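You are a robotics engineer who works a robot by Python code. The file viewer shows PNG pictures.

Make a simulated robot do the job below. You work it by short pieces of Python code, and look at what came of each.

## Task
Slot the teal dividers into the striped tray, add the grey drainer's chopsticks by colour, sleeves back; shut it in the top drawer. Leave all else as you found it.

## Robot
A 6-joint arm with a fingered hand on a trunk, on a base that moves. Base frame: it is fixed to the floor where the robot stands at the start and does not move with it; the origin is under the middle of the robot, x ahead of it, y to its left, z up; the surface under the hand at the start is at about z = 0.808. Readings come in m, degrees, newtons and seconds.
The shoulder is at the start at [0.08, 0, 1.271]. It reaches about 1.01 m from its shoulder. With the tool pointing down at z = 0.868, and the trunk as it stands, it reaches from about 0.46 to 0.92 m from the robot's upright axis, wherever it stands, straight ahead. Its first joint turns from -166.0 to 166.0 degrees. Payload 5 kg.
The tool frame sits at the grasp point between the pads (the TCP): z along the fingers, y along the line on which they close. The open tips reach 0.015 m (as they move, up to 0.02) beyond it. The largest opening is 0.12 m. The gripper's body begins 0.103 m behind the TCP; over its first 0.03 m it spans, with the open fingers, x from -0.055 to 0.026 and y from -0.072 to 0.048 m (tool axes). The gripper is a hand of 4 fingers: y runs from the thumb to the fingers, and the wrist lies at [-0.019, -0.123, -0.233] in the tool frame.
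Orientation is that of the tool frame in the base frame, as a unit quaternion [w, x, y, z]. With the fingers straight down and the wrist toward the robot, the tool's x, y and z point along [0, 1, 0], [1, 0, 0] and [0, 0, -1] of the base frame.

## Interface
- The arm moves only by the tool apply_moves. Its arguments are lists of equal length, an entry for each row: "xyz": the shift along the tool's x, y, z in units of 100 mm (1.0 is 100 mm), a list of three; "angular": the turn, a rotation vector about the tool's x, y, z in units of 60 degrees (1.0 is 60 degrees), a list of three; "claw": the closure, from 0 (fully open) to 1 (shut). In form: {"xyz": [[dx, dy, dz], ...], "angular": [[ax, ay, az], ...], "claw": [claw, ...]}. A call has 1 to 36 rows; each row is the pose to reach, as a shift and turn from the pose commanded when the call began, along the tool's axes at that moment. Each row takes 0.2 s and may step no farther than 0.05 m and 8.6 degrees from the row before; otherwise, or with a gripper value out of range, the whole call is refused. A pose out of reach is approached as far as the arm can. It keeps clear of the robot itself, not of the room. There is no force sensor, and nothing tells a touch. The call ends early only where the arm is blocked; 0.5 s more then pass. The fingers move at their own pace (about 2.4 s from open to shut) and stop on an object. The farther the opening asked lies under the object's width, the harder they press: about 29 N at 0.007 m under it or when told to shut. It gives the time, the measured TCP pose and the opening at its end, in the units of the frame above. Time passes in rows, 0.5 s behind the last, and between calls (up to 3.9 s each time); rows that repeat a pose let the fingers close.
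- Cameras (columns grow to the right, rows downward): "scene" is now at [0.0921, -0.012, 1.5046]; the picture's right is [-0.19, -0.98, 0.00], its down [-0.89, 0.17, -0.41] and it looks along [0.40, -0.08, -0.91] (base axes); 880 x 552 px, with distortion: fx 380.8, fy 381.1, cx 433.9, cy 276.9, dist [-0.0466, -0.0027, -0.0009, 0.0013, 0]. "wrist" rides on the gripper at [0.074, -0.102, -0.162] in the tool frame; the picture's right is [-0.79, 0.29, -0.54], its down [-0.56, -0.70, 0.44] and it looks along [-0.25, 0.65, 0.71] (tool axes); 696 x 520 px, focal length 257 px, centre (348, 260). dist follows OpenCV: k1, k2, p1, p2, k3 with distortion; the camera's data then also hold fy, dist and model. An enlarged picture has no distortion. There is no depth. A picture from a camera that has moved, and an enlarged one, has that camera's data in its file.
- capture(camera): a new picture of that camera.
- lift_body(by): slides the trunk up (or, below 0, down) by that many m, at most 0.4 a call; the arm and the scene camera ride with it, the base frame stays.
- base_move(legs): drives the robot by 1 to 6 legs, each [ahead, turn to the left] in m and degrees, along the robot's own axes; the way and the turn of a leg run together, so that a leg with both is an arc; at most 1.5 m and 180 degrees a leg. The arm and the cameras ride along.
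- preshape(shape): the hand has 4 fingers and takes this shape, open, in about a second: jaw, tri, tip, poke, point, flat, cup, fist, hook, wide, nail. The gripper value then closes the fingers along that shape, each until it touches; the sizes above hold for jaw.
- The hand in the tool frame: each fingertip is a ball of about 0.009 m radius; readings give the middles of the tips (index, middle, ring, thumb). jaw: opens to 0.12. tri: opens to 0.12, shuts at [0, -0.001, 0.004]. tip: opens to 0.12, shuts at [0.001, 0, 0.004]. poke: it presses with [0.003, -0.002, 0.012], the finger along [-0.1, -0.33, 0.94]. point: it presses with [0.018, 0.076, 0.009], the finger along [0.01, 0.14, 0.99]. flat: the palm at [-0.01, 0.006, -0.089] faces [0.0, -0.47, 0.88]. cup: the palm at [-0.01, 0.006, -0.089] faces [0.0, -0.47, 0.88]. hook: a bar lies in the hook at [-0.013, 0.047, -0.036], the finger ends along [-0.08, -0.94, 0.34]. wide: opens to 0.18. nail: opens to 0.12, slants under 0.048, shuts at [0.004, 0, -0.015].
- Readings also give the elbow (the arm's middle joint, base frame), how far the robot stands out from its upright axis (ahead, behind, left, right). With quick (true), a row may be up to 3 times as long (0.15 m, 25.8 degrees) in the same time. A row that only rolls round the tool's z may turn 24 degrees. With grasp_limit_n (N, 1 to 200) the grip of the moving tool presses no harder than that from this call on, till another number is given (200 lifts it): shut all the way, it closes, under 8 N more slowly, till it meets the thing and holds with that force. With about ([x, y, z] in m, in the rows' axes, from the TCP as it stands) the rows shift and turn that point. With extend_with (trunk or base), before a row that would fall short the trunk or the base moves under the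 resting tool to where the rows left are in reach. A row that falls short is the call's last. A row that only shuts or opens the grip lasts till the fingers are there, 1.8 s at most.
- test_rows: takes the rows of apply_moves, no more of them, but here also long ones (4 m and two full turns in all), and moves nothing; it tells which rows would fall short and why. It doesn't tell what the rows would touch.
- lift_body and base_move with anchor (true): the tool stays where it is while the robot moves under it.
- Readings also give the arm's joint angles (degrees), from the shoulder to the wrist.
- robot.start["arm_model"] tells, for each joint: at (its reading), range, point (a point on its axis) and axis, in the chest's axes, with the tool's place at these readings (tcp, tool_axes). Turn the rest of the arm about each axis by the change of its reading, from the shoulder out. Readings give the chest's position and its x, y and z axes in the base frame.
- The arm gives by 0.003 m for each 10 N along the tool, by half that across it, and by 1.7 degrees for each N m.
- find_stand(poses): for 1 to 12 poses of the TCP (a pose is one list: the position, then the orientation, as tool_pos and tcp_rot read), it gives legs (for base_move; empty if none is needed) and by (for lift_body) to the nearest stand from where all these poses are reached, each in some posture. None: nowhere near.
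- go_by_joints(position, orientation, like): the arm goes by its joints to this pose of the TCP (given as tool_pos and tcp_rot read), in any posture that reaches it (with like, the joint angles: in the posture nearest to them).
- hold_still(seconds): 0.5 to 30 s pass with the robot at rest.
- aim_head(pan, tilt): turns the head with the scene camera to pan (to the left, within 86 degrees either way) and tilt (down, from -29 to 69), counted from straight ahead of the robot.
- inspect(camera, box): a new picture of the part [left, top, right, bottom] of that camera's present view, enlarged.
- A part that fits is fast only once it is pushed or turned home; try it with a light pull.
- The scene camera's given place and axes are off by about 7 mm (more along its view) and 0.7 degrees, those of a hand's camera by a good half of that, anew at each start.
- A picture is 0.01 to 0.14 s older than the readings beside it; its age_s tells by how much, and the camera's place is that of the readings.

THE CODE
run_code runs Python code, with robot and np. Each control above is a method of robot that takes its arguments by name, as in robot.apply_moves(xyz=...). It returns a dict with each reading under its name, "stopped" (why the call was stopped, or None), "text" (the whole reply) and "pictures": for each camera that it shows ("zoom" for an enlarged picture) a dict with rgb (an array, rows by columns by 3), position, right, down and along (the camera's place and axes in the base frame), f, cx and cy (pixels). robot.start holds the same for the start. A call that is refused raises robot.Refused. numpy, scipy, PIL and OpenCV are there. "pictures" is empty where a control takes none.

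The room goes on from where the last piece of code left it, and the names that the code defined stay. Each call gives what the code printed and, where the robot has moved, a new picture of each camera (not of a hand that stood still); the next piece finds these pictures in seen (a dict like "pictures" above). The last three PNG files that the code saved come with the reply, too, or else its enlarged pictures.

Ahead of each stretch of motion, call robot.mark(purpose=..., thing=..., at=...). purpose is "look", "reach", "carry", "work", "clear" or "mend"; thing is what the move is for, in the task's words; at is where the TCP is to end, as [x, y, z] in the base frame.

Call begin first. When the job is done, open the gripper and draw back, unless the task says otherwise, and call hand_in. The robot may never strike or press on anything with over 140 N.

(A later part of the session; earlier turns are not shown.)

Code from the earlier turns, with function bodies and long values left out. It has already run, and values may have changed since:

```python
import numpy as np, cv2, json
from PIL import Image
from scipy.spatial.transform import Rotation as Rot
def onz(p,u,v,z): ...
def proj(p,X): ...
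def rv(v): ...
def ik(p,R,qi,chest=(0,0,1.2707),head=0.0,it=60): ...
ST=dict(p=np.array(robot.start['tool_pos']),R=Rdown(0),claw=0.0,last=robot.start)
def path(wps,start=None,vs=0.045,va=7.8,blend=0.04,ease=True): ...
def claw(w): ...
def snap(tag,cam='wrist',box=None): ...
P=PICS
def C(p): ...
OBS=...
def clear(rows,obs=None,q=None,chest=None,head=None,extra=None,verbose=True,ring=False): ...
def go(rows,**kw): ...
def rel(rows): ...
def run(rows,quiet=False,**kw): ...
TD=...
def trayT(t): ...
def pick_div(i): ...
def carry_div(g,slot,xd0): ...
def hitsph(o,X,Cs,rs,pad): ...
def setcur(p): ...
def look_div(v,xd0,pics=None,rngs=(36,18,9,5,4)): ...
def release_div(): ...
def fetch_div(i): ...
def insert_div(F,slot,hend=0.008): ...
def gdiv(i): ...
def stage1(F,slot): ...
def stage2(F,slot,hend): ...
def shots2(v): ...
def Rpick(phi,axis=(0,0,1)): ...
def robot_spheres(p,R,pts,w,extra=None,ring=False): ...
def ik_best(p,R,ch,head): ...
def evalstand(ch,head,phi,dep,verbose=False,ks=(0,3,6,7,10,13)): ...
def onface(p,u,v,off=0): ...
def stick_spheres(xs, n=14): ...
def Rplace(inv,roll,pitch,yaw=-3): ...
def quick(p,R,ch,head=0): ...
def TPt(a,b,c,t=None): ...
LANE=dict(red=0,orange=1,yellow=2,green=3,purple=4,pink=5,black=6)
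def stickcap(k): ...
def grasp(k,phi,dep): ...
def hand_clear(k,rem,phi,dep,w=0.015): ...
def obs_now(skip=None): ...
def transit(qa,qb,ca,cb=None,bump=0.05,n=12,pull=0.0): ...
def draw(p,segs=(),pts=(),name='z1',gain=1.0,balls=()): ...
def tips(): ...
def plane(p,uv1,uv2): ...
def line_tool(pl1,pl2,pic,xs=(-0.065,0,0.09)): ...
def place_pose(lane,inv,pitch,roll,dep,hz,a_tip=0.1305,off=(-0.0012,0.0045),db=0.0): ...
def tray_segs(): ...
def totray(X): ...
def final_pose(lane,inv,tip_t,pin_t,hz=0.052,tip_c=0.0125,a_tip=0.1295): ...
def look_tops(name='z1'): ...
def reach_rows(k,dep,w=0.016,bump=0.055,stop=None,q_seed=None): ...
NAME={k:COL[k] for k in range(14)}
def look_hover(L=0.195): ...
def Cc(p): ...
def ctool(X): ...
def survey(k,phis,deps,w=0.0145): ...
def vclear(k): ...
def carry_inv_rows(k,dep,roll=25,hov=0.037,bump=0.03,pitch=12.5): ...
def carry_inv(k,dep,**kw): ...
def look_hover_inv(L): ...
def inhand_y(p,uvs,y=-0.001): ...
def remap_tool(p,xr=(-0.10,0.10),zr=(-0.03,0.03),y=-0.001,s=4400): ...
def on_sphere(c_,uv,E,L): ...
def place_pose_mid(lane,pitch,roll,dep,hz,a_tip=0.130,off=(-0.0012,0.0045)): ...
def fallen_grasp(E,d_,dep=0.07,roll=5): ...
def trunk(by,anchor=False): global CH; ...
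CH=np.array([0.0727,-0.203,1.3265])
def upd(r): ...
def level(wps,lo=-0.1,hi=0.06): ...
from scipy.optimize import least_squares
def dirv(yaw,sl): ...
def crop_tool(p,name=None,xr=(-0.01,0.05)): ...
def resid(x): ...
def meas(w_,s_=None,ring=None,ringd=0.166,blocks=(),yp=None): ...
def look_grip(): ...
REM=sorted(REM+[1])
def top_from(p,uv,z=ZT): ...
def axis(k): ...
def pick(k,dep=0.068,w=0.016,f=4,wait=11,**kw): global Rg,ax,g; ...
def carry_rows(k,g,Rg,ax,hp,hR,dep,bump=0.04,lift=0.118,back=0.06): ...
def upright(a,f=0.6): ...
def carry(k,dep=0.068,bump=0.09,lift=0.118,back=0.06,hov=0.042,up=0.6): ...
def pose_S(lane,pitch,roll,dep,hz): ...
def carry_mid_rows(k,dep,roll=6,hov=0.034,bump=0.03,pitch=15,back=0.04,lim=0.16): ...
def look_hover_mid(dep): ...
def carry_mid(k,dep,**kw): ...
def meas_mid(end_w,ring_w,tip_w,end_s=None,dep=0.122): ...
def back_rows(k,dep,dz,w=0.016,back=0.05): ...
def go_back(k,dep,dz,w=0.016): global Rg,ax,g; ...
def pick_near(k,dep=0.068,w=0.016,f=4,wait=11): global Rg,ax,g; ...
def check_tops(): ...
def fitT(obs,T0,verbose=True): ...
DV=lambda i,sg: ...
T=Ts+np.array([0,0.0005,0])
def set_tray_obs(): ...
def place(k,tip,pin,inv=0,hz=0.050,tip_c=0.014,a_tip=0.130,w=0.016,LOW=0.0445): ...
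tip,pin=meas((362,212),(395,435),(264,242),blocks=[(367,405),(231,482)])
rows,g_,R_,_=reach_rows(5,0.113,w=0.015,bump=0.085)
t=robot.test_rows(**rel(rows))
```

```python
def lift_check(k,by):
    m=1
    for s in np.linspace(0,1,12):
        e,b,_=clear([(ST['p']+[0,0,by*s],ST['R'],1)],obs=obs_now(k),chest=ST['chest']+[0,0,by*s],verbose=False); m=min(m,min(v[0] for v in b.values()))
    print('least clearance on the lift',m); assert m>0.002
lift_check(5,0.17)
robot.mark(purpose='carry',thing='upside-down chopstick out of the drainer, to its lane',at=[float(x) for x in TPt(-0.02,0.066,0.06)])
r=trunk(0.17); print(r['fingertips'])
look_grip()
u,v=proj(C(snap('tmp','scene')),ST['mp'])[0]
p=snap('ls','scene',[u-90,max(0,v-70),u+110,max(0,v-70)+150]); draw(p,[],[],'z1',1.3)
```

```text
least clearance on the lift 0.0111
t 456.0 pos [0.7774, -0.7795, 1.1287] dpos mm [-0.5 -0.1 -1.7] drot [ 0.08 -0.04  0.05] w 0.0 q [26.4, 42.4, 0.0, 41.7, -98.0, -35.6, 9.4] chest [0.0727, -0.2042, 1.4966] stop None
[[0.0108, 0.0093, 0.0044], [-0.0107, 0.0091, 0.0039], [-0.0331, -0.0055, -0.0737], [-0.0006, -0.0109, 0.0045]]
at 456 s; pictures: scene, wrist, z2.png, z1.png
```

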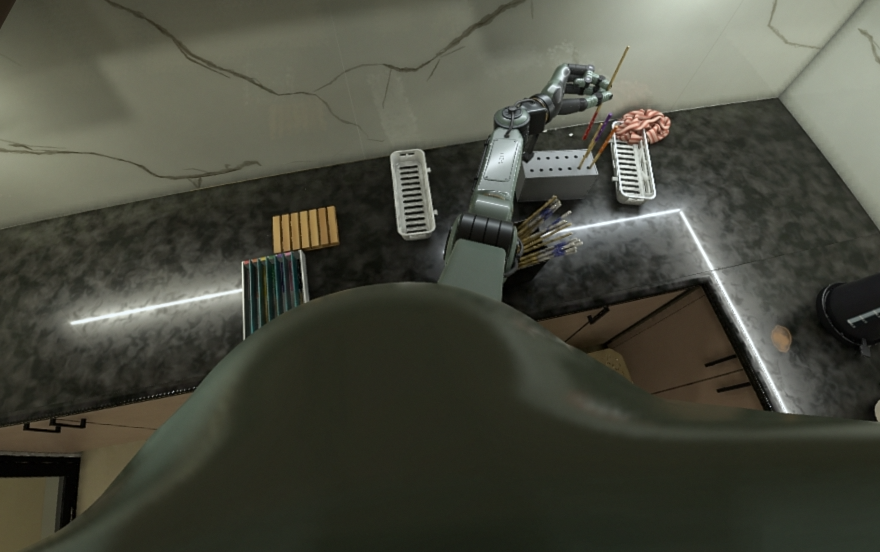

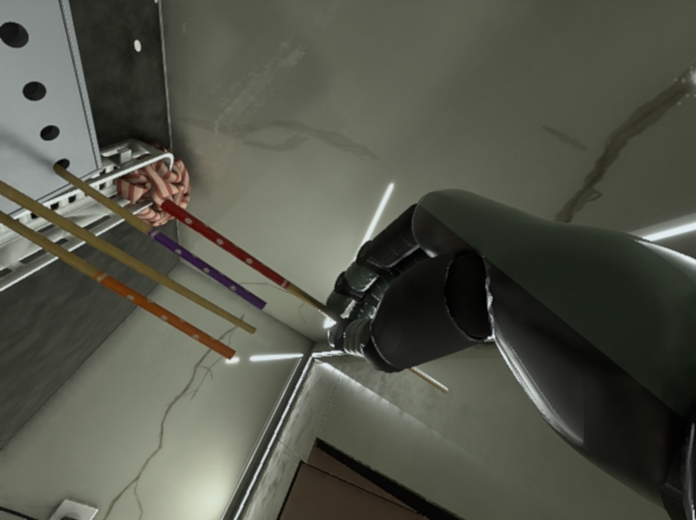

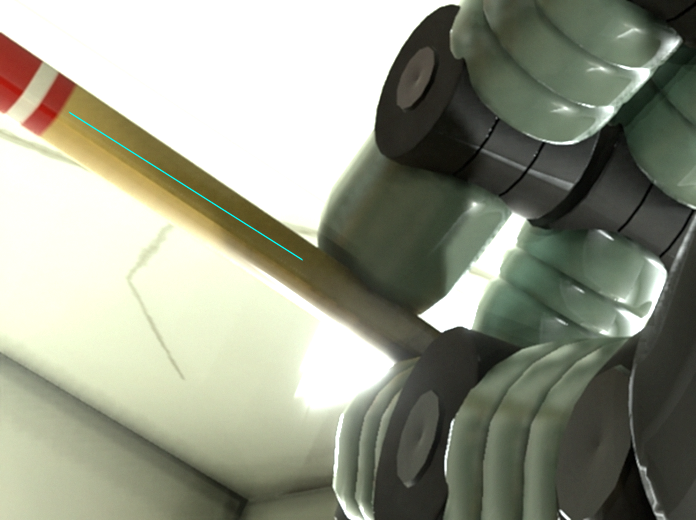

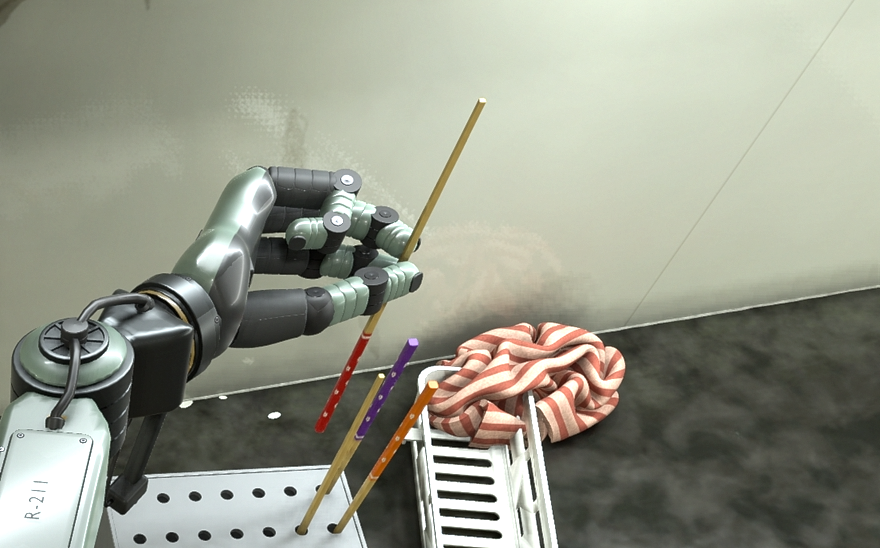

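```python
NAME[5]='red'
carry_mid(5,0.114,lim=0.18,pitch=17,back=0.045,hov=0.038)
```

```text
gy [-0.18, -0.34, -0.44, -0.5, -0.5, -0.45, -0.37, -0.26, -0.15, -0.04, 0.04, 0.1]
n 33 ikerr 1.3724 limit margin 0.0 qend [-76. 124.   0.   2. -69. -57. 172.] maxstep 122.0 {'wall': (0.038, 15, 49), 'tray': (0.014, 32, 36), 'st6': (0.0272, 0, 49), 'st12': (0.0322, 0, 45), 'st13': (0.0486, 0, 49)}
Traceback (most recent call last):
  File "code182", line 2, in <module>
    carry_mid(5,0.114,lim=0.18,pitch=17,back=0.045,hov=0.038)
    ~~~~~~~~~^^^^^^^^^^^^^^^^^^^^^^^^^^^^^^^^^^^^^^^^^^^^^^^^
  File "code161", line 12, in carry_mid
    e,b,qs=clear(rows,obs=obs_now(k),extra=stick_spheres(-dep)); assert e<1e-3 and min(v[0] for v in b.values())>0.004
                                                                        ^^^^^^^^^^^^^^^^^^^^^^^^^^^^^^^^^^^^^^^^^^^^^^
AssertionError
at 456 s; pictures: none, as the robot has not moved
```

```python
def carry_mid_rows(k,dep,roll=6,hov=0.034,bump=0.03,pitch=15,back=0.04,lim=0.16,pull=0.0):
    hp,hR=place_pose_mid(LANE[NAME[k]],pitch,roll,dep,0.053+hov)
    p2=ST['p']-ST['R'][:,2]*back
    qa,e,_=ik(p2,ST['R'],ST['q'],ST['chest'],ST['head'])
    qb,e2,_=ik(hp+np.array([0,0,0.015]),hR,[-45,40,0,75,-20,-100,120],ST['chest'],ST['head']); assert max(e,e2)<1e-3
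    tr=transit(qa,qb,1,1,bump=bump,pull=pull)
    if lim: tr=level(tr,-lim,lim)
    return path([(p2,ST['R'],1,0.025)]+tr+[(hp,hR,1,0.018)],va=7.0,vs=0.04)
for pull,bump in ((0.05,0.04),(0.08,0.05),(0.10,0.06)):
    rows=carry_mid_rows(5,0.114,lim=0.2,pitch=17,back=0.045,hov=0.038,pull=pull,bump=bump)
    e,b,qs=clear(rows,obs=obs_now(5),extra=stick_spheres(-0.114)); print(qs[:,3].min(),qs[:,5].min(),max(abs(r_[1][2,1]) for r_ in rows))
```

```text
n 32 ikerr 0.0 limit margin 3.8 qend [ -58.   26.    0.   67.  -32. -110.  144.] maxstep 7.8 {'tray': (0.014, 31, 36), 'st6': (0.0272, 0, 49), 'st12': (0.0322, 0, 45), 'st13': (0.0486, 0, 49)}
42.41971976310606 -111.17786838287259 0.20496238348456275
n 31 ikerr 0.0 limit margin 3.6 qend [ -58.   26.    0.   67.  -32. -110.  144.] maxstep 8.2 {'tray': (0.014, 30, 36), 'st6': (0.0274, 0, 49), 'st12': (0.0323, 0, 45), 'st13': (0.0488, 0, 49)}
42.45307497775199 -111.38074409238371 0.20494605971169128
n 31 ikerr 0.0 limit margin 3.4 qend [ -58.   26.    0.   67.  -32. -110.  144.] maxstep 8.4 {'tray': (0.014, 30, 36), 'st6': (0.0273, 0, 49), 'st12': (0.0323, 0, 45), 'st13': (0.0487, 0, 49)}
42.44303608291852 -111.5609169294125 0.20497367095255553
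at 456 s; pictures: none, as the robot has not moved
```

```python
rows=carry_mid_rows(5,0.114,lim=0.2,pitch=17,back=0.045,hov=0.038,pull=0.05,bump=0.04)
t=robot.test_rows(**rel(rows)); print(t['text'][:200]); assert t['text'].startswith('every row')
carry_mid(5,0.114,lim=0.2,pitch=17,back=0.045,hov=0.038,pull=0.05,bump=0.04)
```

```text
every row is in reach
fingertips at the last pose, as now bent (base frame): [[0.57, 0.14, 0.901], [0.549, 0.14, 0.894], [0.505, 0.148, 0.965], [0.559, 0.16, 0.9]]
n 32 ikerr 0.0 limit margin 3.8 qend [ -58.   26.    0.   67.  -32. -110.  144.] maxstep 7.8 {'tray': (0.014, 31, 36), 'st6': (0.0272, 0, 49), 'st12': (0.0322, 0, 45), 'st13': (0.0486, 0, 49)}
t 462.8 pos [0.5589, 0.1485, 0.9046] dpos mm [-1.4  0.8  0.5] drot [-0.32  0.15  0.07] w 0.0 q [-58.4, 26.7, 0.0, 66.8, -31.7, -110.3, 144.5] chest [0.0717, -0.2035, 1.4961] stop None
[[0.0108, 0.0093, 0.0044], [-0.0099, 0.0074, 0.0048], [-0.0331, -0.0055, -0.0737], [-0.0006, -0.0109, 0.0045]]
pred [[222. 159.]
 [626. 415.]] [[486. 298.]] [[452. 164.]]
at 463 s; pictures: scene, wrist, z1.png, z2.png, z3.png
```

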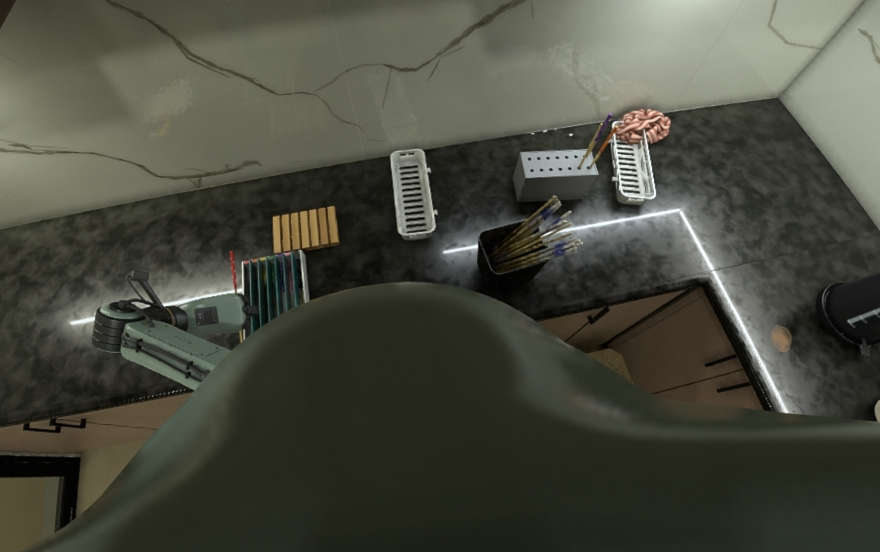

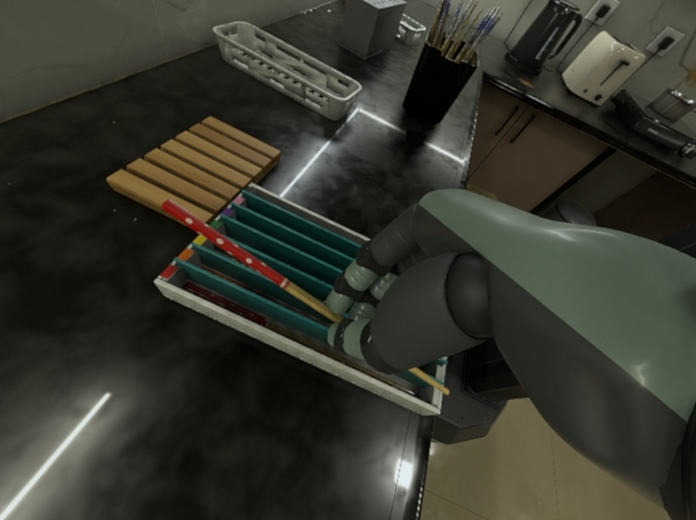

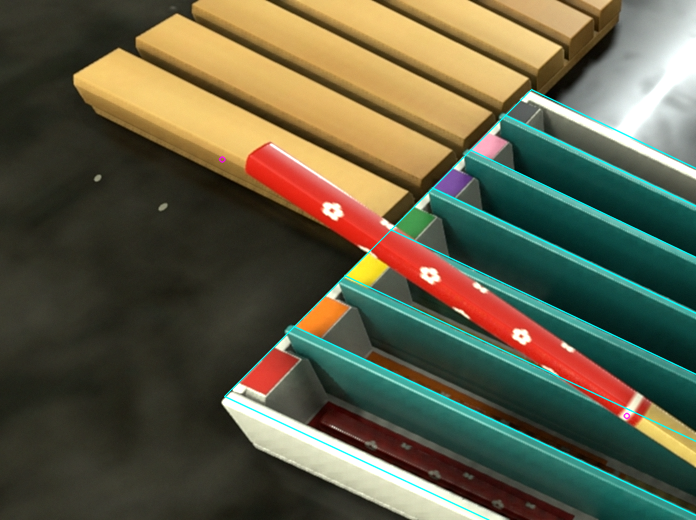

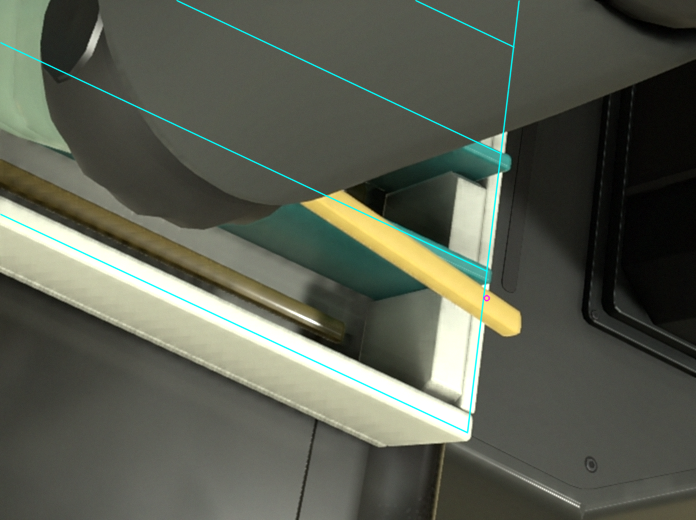

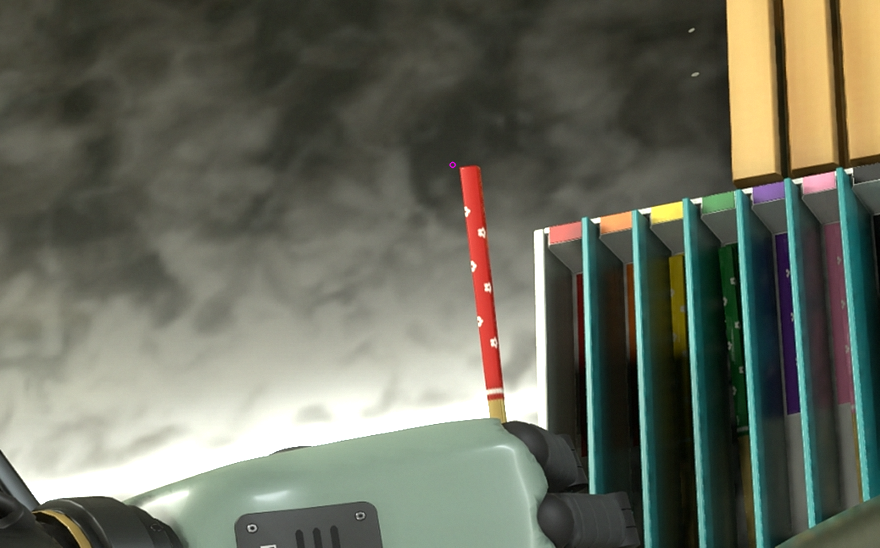

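```python
tip,pin=meas_mid((258,158),(642,415),(517,323),(470,168),dep=0.114)
ct,cw=Cc(P['ht']),Cc(P['hw'])
print('near block',(totray(onz(ct,373,298,TD['z0']+0.0039))*1e3).round(1),'far block',(totray(onz(cw,330,398,TD['z0']+0.0039))*1e3).round(1),'div0 ends',(totray(onz(ct,489,272,TD['z0']+0.0396))*1e3).round(1),(totray(onz(cw,290,328,TD['z0']+0.0396))*1e3).round(1),'corners',(totray(onz(ct,471,438,TD['z0']+0.0317))*1e3).round(1),(totray(onz(cw,223,403,TD['z0']+0.0317))*1e3).round(1))
```

```text
x [ 0.1159 -0.0001  0.0038  0.0352  0.0153] sd [0.0004 0.0004 0.0005 0.0041 0.0063] res [-0.6  0.1  0.4  0.1 -0.1  0.7  1.5 -0.6  0.3 -0.1]
thin tip tray [-132.6   68.5   59.8] sleeve end [117.3  59.8 131.1] pin tool [ 0.  -0.1  3.8]
near block [-135.3   56.6    3.9] far block [136.   58.    3.9] div0 ends [-138.4   54.9   39.6] [141.6  55.3  39.6] corners [-143.3   80.1   31.7] [144.8  80.8  31.7]
at 463 s; pictures: none, as the robot has not moved
```

```python
r=place(5,tip,pin,hz=0.050,tip_c=0.023,a_tip=0.1295,LOW=0.0435); print(REM)
p=snap('rw2','wrist',[100,200,480,485]); draw(p,[],[],'z2',2.2)
```

```text
hz 0.0591 [-0.7 -2.2  1.8] [(-132, 68, 56), (-130, 67, 48), (-129, 66, 35), (-129, 66, 26), (-129, 66, 23)]
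n 7 ikerr 0.0 limit margin 5.6 qend [ -59.   26.    0.   61.  -33. -104.  147.] maxstep 2.1 {'counter': (0.0422, 6, 7), 'tray': (0.0037, 6, 7)}
t 465.4 pos [0.5604, 0.1485, 0.8726] dpos mm [-1.6 -0.4  1. ] drot [0.05 0.17 0.07] w 0.0137 q [-59.3, 26.3, 0.0, 61.2, -32.8, -103.9, 147.5] chest [0.0716, -0.2036, 1.4961] stop None
[6, 12, 13]
at 465 s; pictures: scene, wrist, z3.png, z2.png
```

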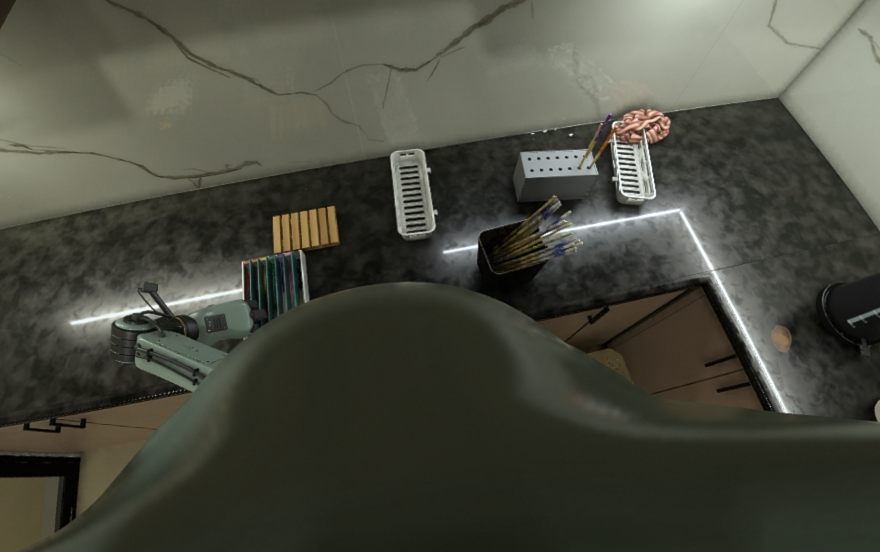

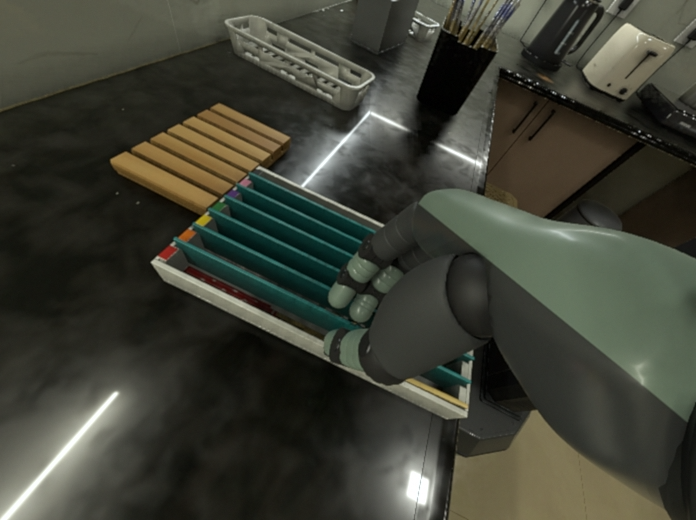

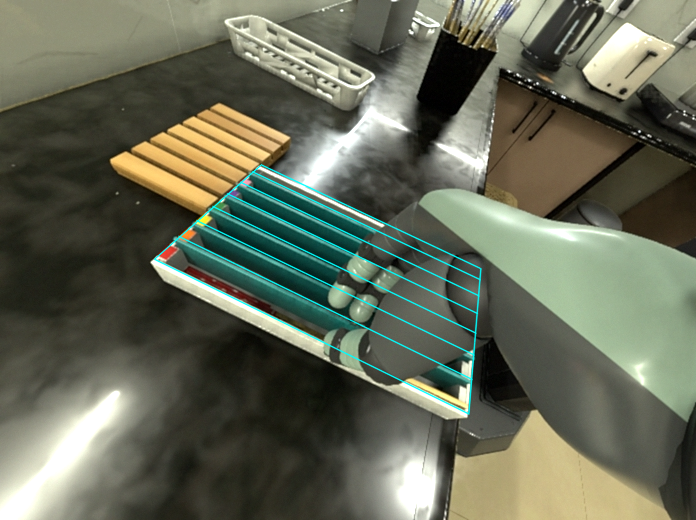

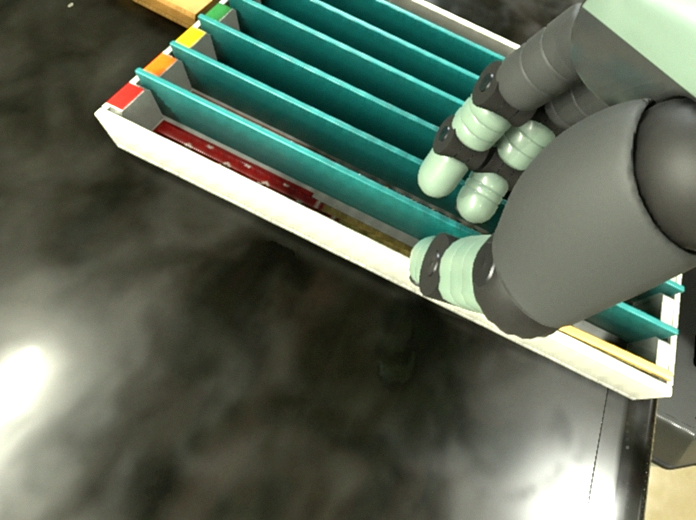

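```python
p=snap('e1','wrist',[385,345,495,428]); draw(p,[],[],'z1',1.4)
p=snap('e2','wrist',[150,235,330,370]); draw(p,[],[],'z2',2.6)
print(p['f'])
```

```text
990.4
at 465 s; pictures: z1.png, z2.png
```

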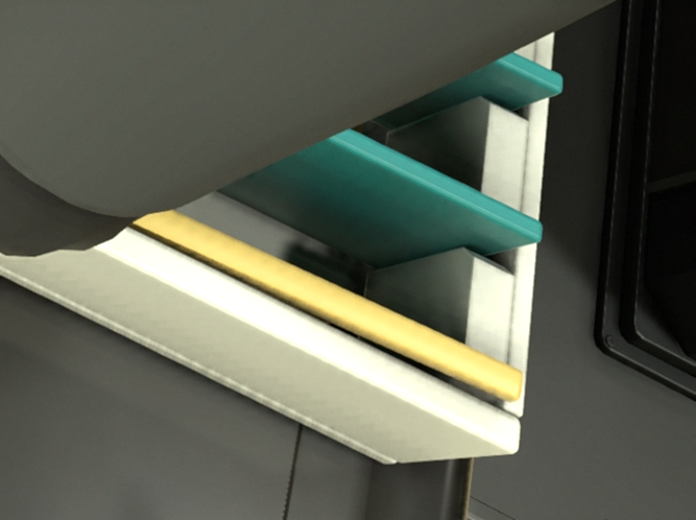

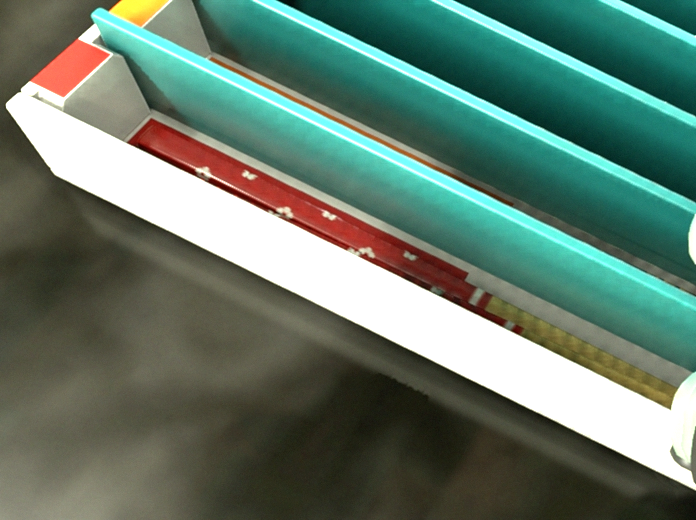

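```python
c_=Cc(P['e1'])
tipp=totray(onz(c_,518,384,TD['z0']+0.0339)); print('tip',tipp*1e3)
print('corner',totray(onz(c_,518,452,TD['z0']+0.0317))*1e3,'block edge',totray(onz(c_,472,252,TD['z0']+0.0317))*1e3,'div end',totray(onz(c_,540,230,TD['z0']+0.0396))*1e3, 'floor',totray(onz(c_,366,268,TD['z0']+0.0039))*1e3)
print(ST['last']['fingertips'])
MID=np.array([-0.0118,0.0168,0.0046])
for pitch in (20,26,32):
    Rn=Rplace(1,6,-pitch,np.degrees(T[2]))
    for a_ in (-0.158,-0.135):
        pp=TPt(a_,tipp[1],0.0426)-Rn@MID; q__,e,_=ik(pp,Rn,ST['q'],ST['chest'],ST['head'])
        print(pitch,a_,q__.round(),round(e,4),[ (totray(pp+Rn@np.array(f))*1e3).round(0) for f in ([0.011,0.017,0.005],[0,-0.0178,0.0035])])
```

```text
tip [-139.0056   76.4637   33.9   ]
corner [-141.1492   83.5457   31.7   ] block edge [-132.2983   62.2651   31.7   ] div end [-136.6749   58.6429   39.6   ] floor [-132.4216   60.3626    3.9   ]
[[0.0102, 0.0169, 0.0047], [-0.0112, 0.0166, 0.0049], [-0.0338, -0.008, -0.0657], [-0.0007, -0.019, 0.0045]]
20 -0.158 [ -73.   21.    0.   68.  -29. -112.  161.] 0.0 [array([-136.,   76.,   50.]), array([-149.,  111.,   51.])]
20 -0.135 [ -70.   22.    0.   66.  -29. -110.  159.] 0.0 [array([-113.,   76.,   50.]), array([-126.,  111.,   51.])]
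26 -0.158 [ -75.   20.    0.   67.  -33. -111.  166.] 0.0 [array([-137.,   76.,   52.]), array([-149.,  111.,   52.])]
26 -0.135 [ -73.   21.    0.   66.  -33. -109.  164.] 0.0 [array([-114.,   76.,   52.]), array([-126.,  111.,   52.])]
32 -0.158 [ -78.   19.    0.   66.  -37. -109.  170.] 0.0 [array([-138.,   76.,   54.]), array([-150.,  111.,   53.])]
32 -0.135 [ -75.   21.    0.   64.  -38. -107.  168.] 0.0 [array([-115.,   76.,   54.]), array([-127.,  111.,   53.])]
at 465 s; pictures: none, as the robot has not moved
```

```python
e1_=P['hs']['cp']+P['hs']['cR']@[0.146,-0.0012,0.0045]; u,v=proj(C(snap('tmp','scene')),e1_)[0]
p=snap('hs2','scene',[u-70,v-25,u+70,v+63]); print(p['cx'],P['hs']['cx'],p['cy'],P['hs']['cy'])
Image.fromarray(np.clip((p['rgb']*0.5+P['hs']['rgb']*0.5)*1.5,0,255).astype(np.uint8)).save('z1.png')
for t_ in ('e1','e2'):
    q_=dict(P[t_]); draw(q_,tray_segs(),[],'z2' if t_=='e1' else 'z3',1.4)
cw=Cc(P['e2']); print('far corner',totray(onz(cw,7,105,TD['z0']+0.0317))*1e3,'div0 far',totray(onz(cw,97,10,TD['z0']+0.0396))*1e3)
print(ST['p'],ST['mp'],np.degrees(Rot.from_matrix(ST['mR']@ST['R'].T).as_rotvec()))
```

```text
1696.3 1696.3 321.5 321.5
far corner [144.9469  83.4271  31.7   ] div0 far [141.9954  58.1293  39.6   ]
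[0.562  0.1489 0.8716] [0.5604 0.1485 0.8726] [0.0454 0.1671 0.0742]
at 465 s; pictures: z1.png, z2.png, z3.png
```

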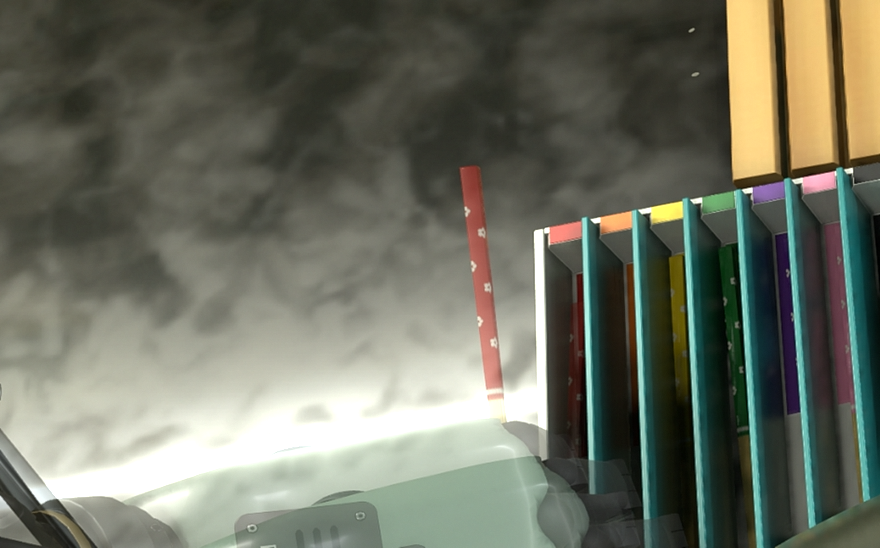

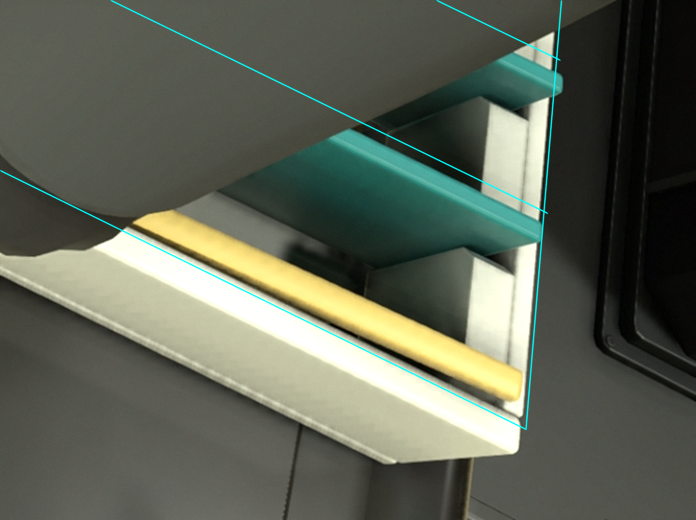

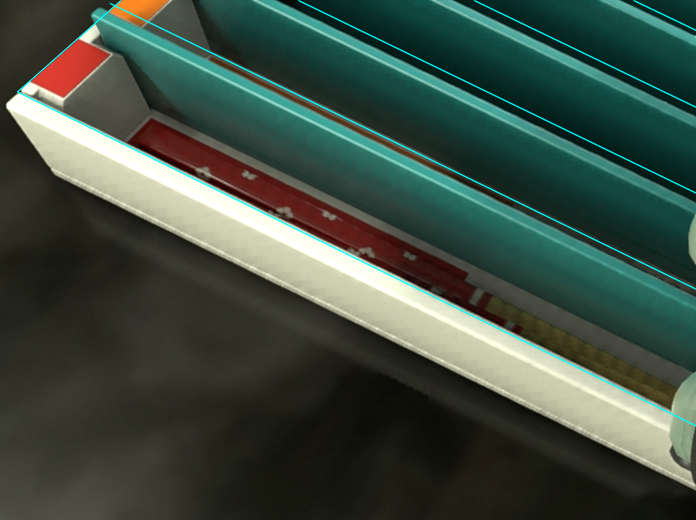

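```python
Rn=Rplace(1,6,-23,np.degrees(T[2])); MID=np.array([-0.0114,0.0167,0.0047])
def ball_to(a_,b_,c_): return TPt(a_,b_,c_)-Rn@MID
p1=ball_to(-0.156,0.0745,0.051)
rows=path([(ST['p']*0.7+p1*0.3+[0,0,0.008],None,None,0.03),(ball_to(-0.135,0.0745,0.057),Rn,None,0.03),(p1,Rn,None,0.015)])
robot.mark(purpose='mend',thing='red chopstick whose tip rests on the end block',at=[float(x) for x in ball_to(-0.135,0.0745,0.042)])
t=robot.test_rows(**rel(rows)); assert t['text'].startswith('every row'),t['text']
r=go(rows,obs=obs_now()); print(r['fingertips'])
p=snap('e3','wrist',[270,260,420,372]); draw(p,tray_segs(),[],'z1',1.5,tips())
draw(snap('e4'),tray_segs(),[],'z2',1.5)
```

```text
n 8 ikerr 0.0 limit margin 2.4 qend [ -74.   20.    0.   70.  -31. -113.  162.] maxstep 3.6 {'counter': (0.0403, 7, 7), 'tray': (0.0047, 6, 7)}
t 467.5 pos [0.4323, 0.1789, 0.8695] dpos mm [-3.   1.2 -0.8] drot [0.   0.2  0.26] w 0.0134 q [-74.1, 20.3, 0.0, 69.4, -31.0, -112.6, 162.3] chest [0.0715, -0.2035, 1.4961] stop None
[[0.0102, 0.0169, 0.0047], [-0.0112, 0.0166, 0.0049], [-0.0338, -0.008, -0.0657], [0.0004, -0.0182, 0.0038]]
at 467 s; pictures: scene, wrist, z1.png, z2.png
```

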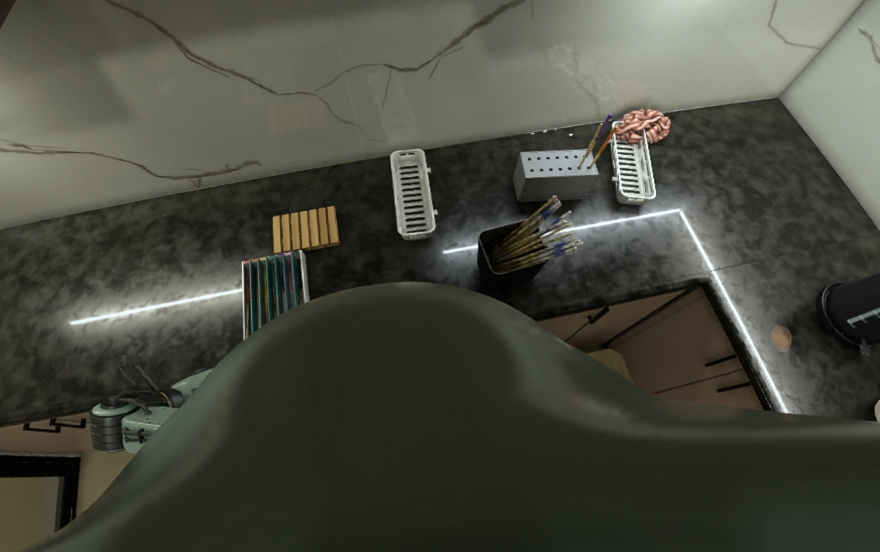

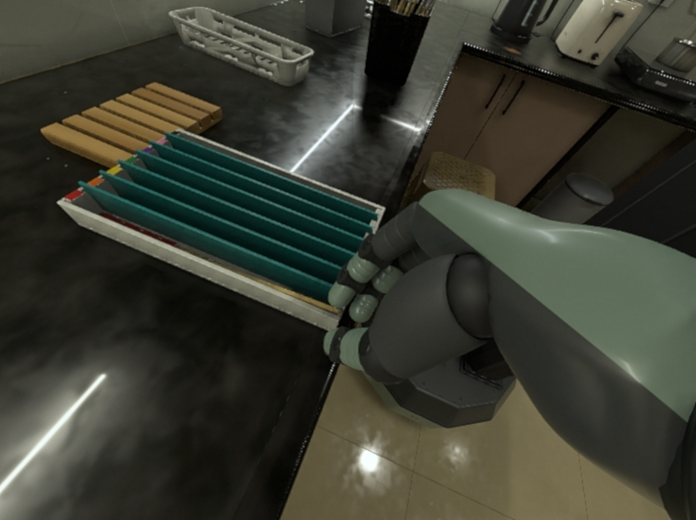

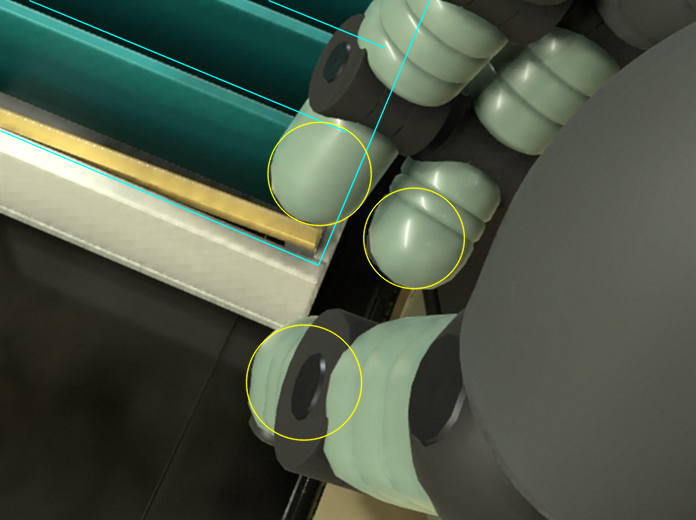

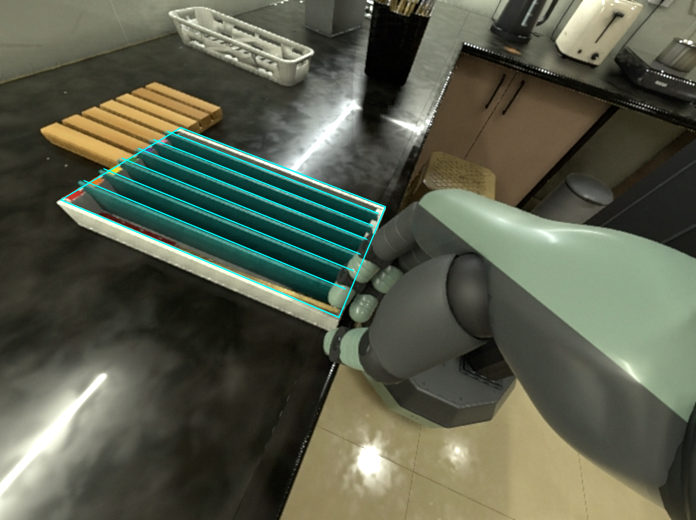

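```python
pa=snap('c1','wrist',[45,120,205,240]); draw(pa,[],[],'z1',1.5)
pb=snap('c2','wrist',[330,180,420,248]); draw(pb,[],[],'z2',1.5)
pc=snap('c3','wrist',[305,290,365,335]); draw(pc,[],[],'z3',1.5)
```

```text
at 467 s; pictures: z1.png, z2.png, z3.png
```

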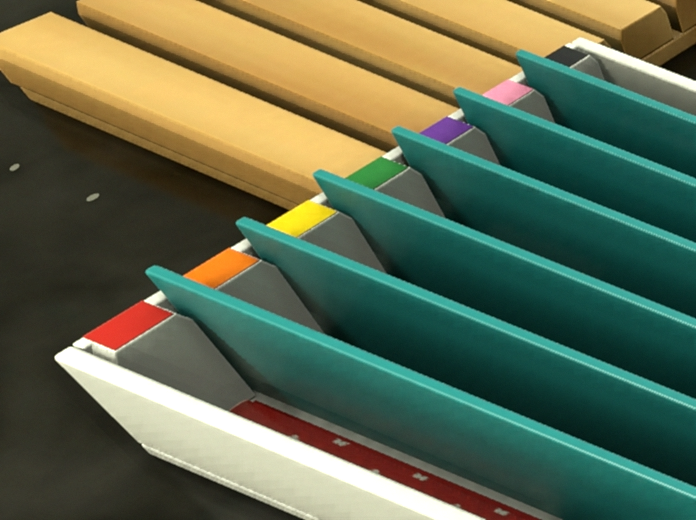

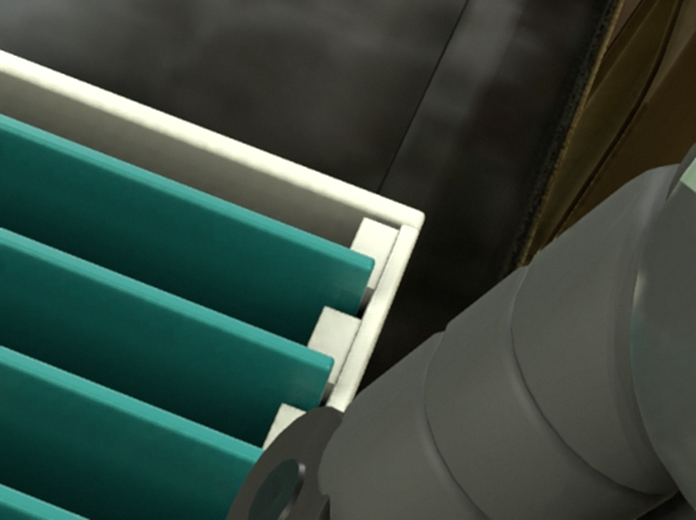

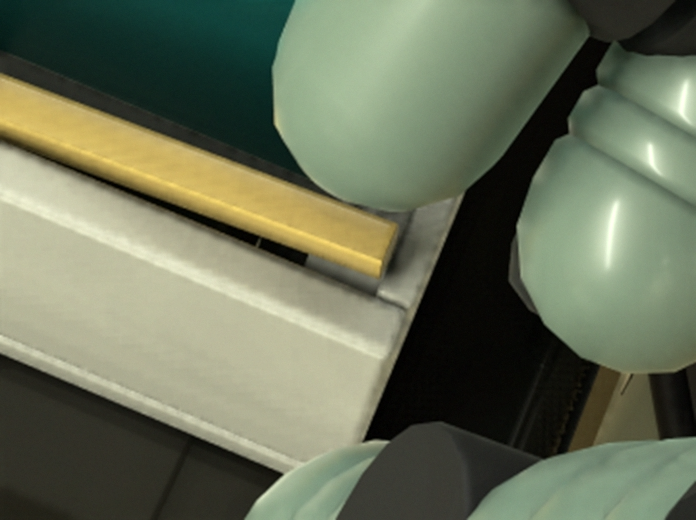

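```python
ca,cb,cc=Cc(P['c1']),Cc(P['c2']),Cc(P['c3'])
hl,hw_=0.1442,0.0793
ob=[(ca,(hl,hw_,0.0317),(54,357),1.5),(ca,(hl,-hw_,0.0317),(581,37),1.5),(cb,(-hl,-hw_,0.0317),(426,213),2),(cc,(-hl,hw_,0.0317),(388,362),4)]
def res(x):
    R_=rv(x[3:6]); c0,Rt=trayT(T); return np.concatenate([(proj(c_,c0+Rt@(x[:3]+R_@np.array(l)))[0]-uv)/s for c_,l,uv,s in ob]+[x[3:5]/0.004])
s=least_squares(res,np.zeros(6),x_scale=1e-3); X6=s.x; print((X6[:3]*1e3).round(1),np.degrees(X6[3:]).round(2),s.fun.round(1), np.sqrt(np.diag(np.linalg.inv(s.jac.T@s.jac)))[:3])
L2T=lambda l: X6[:3]+rv(X6[3:6])@np.array(l)
cn=L2T((-hl,hw_,0.0317)); print('near left corner in my frame',cn*1e3)
tp_=totray(onz(cc,390,245,TD['z0']+cn[2]+0.0028)); print('tip',tp_*1e3)
print('block edge',totray(onz(cc,307,258,TD['z0']+cn[2]))*1e3)
print('middle ball',totray(ST['p']+ST['R']@MID)*1e3)
```

```text
[1.2 2.6 2.4] [-0.07 -0.04 -0.24] [-0.  -0.  -0.3  0.2  0.5  0.3 -0.2 -0.4 -0.3 -0.2] [0.0002 0.0003 0.0003]
near left corner in my frame [-142.711    82.5822   33.9442]
tip [-139.6474   75.1412   36.7442]
block edge [-134.1093   77.4649   33.9442]
middle ball [-156.    74.5   51. ]
at 467 s; pictures: none, as the robot has not moved
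```

```python
rows=path([(ball_to(-0.152,0.0750,0.0445),Rn,None,0.005),(ball_to(-0.1355,0.0750,0.0445),Rn,None,0.004)])
r=run(rows)
draw(snap('e5','wrist',[270,260,420,372]),[],[],'z1',1.6)
draw(snap('e6','wrist',[50,170,350,395]),[],[],'z2',1.8)
```

```text
t 469.5 pos [0.4529, 0.1783, 0.8635] dpos mm [-2.9  0.7 -0.3] drot [-0.11  0.2   0.24] w 0.0134 q [-71.9, 21.7, 0.0, 66.2, -31.4, -110.0, 161.2] chest [0.0715, -0.2036, 1.4961] stop None
at 470 s; pictures: scene, wrist, z1.png, z2.png
```

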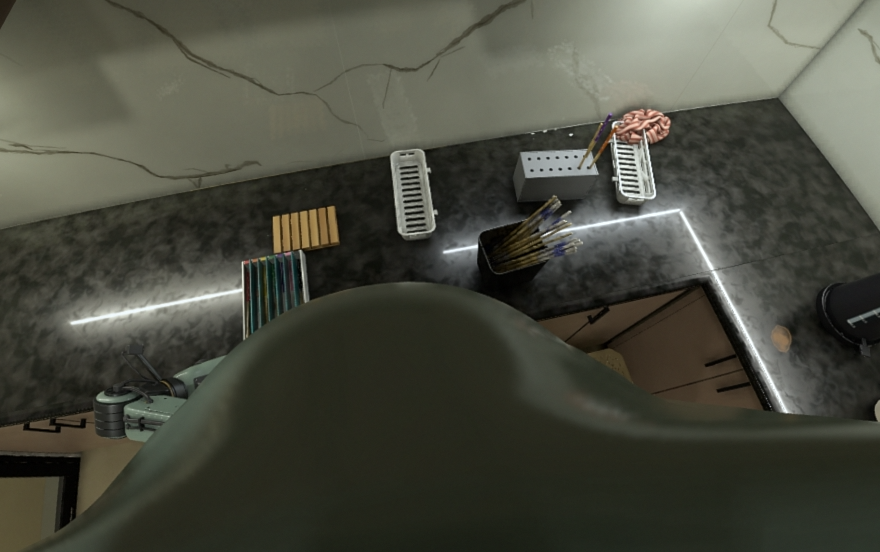

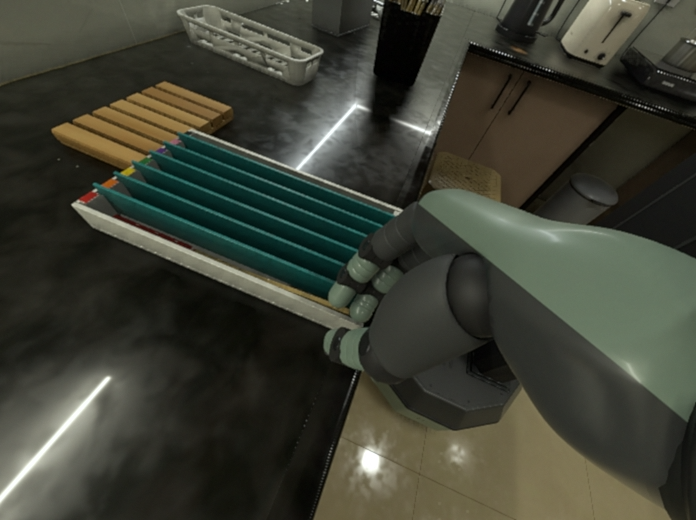

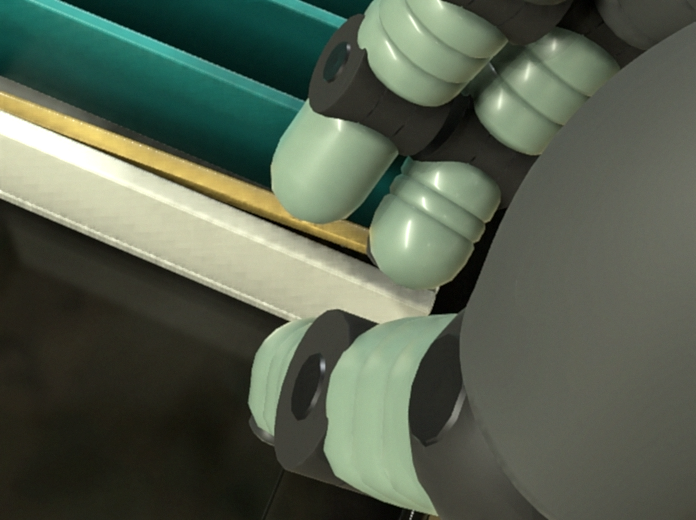

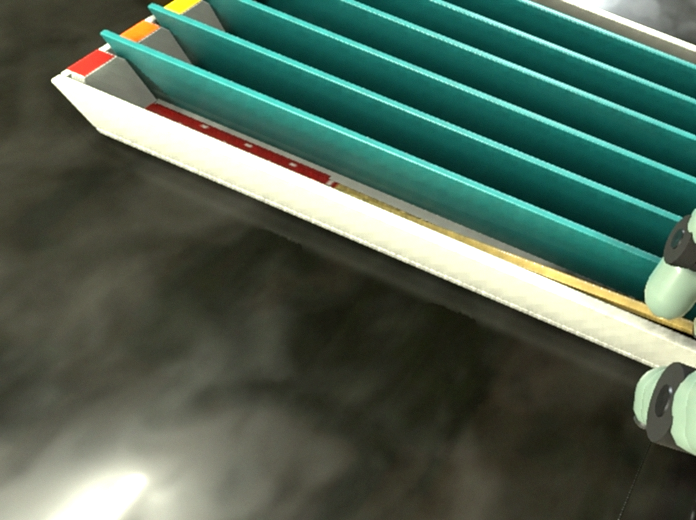

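```python
u,v=proj(C(snap('tmp','scene')),e1_)[0]
p=snap('hs3','scene',[u-70,v-25,u+70,v+63])
Image.fromarray(np.clip(np.hstack([P['hs2']['rgb'][200:548,510:710],p['rgb'][200:548,510:710]])*3.0,0,255).astype(np.uint8)).resize((800,696),Image.LANCZOS).save('z1.png')
pc=snap('c4','wrist',[325,290,385,335]); draw(pc,[],[],'z2',1.6)
pa=snap('c5','wrist',[60,120,220,240]); draw(pa,[],[],'z3',1.5)
```

```text
at 470 s; pictures: z1.png, z2.png, z3.png
```

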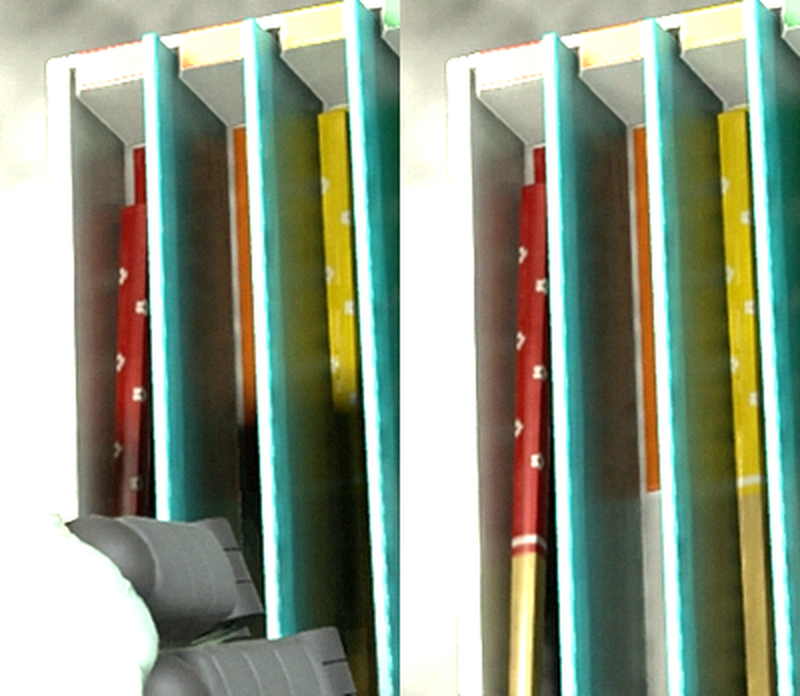

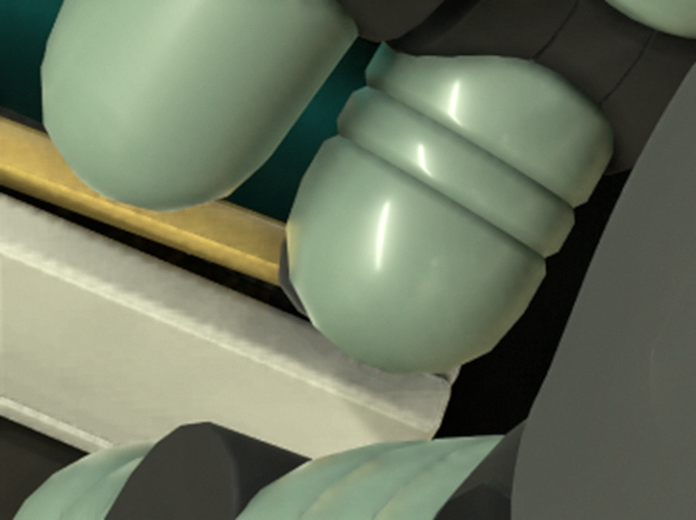

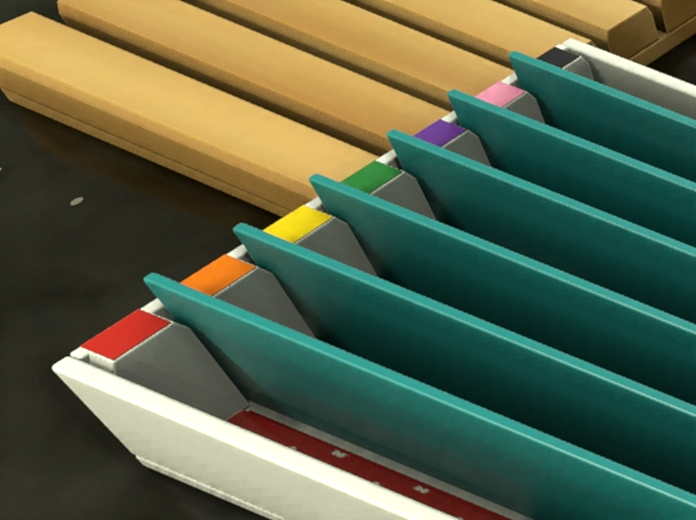

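```python
rows=path([(ball_to(-0.1300,0.0750,0.0445),Rn,None,0.004),(ball_to(-0.1285,0.0750,0.056),Rn,None,0.008)])
r=run(rows)
draw(snap('e5','wrist',[270,260,420,372]),[],[],'z1',1.6)
u,v=proj(C(snap('tmp','scene')),e1_)[0]
p=snap('hs4','scene',[u-70,v-25,u+70,v+63])
Image.fromarray(np.clip(np.hstack([P['hs3']['rgb'][200:548,510:710],p['rgb'][200:548,510:710]])*3.0,0,255).astype(np.uint8)).resize((800,696),Image.LANCZOS).save('z2.png')
```

```text
t 470.8 pos [0.4606, 0.1789, 0.8744] dpos mm [-2.2  1.5 -0.9] drot [-0.11  0.2   0.24] w 0.0134 q [-71.2, 21.8, 0.0, 67.9, -31.9, -111.1, 159.6] chest [0.0715, -0.2036, 1.4961] stop None
at 471 s; pictures: scene, wrist, z1.png, z2.png
```

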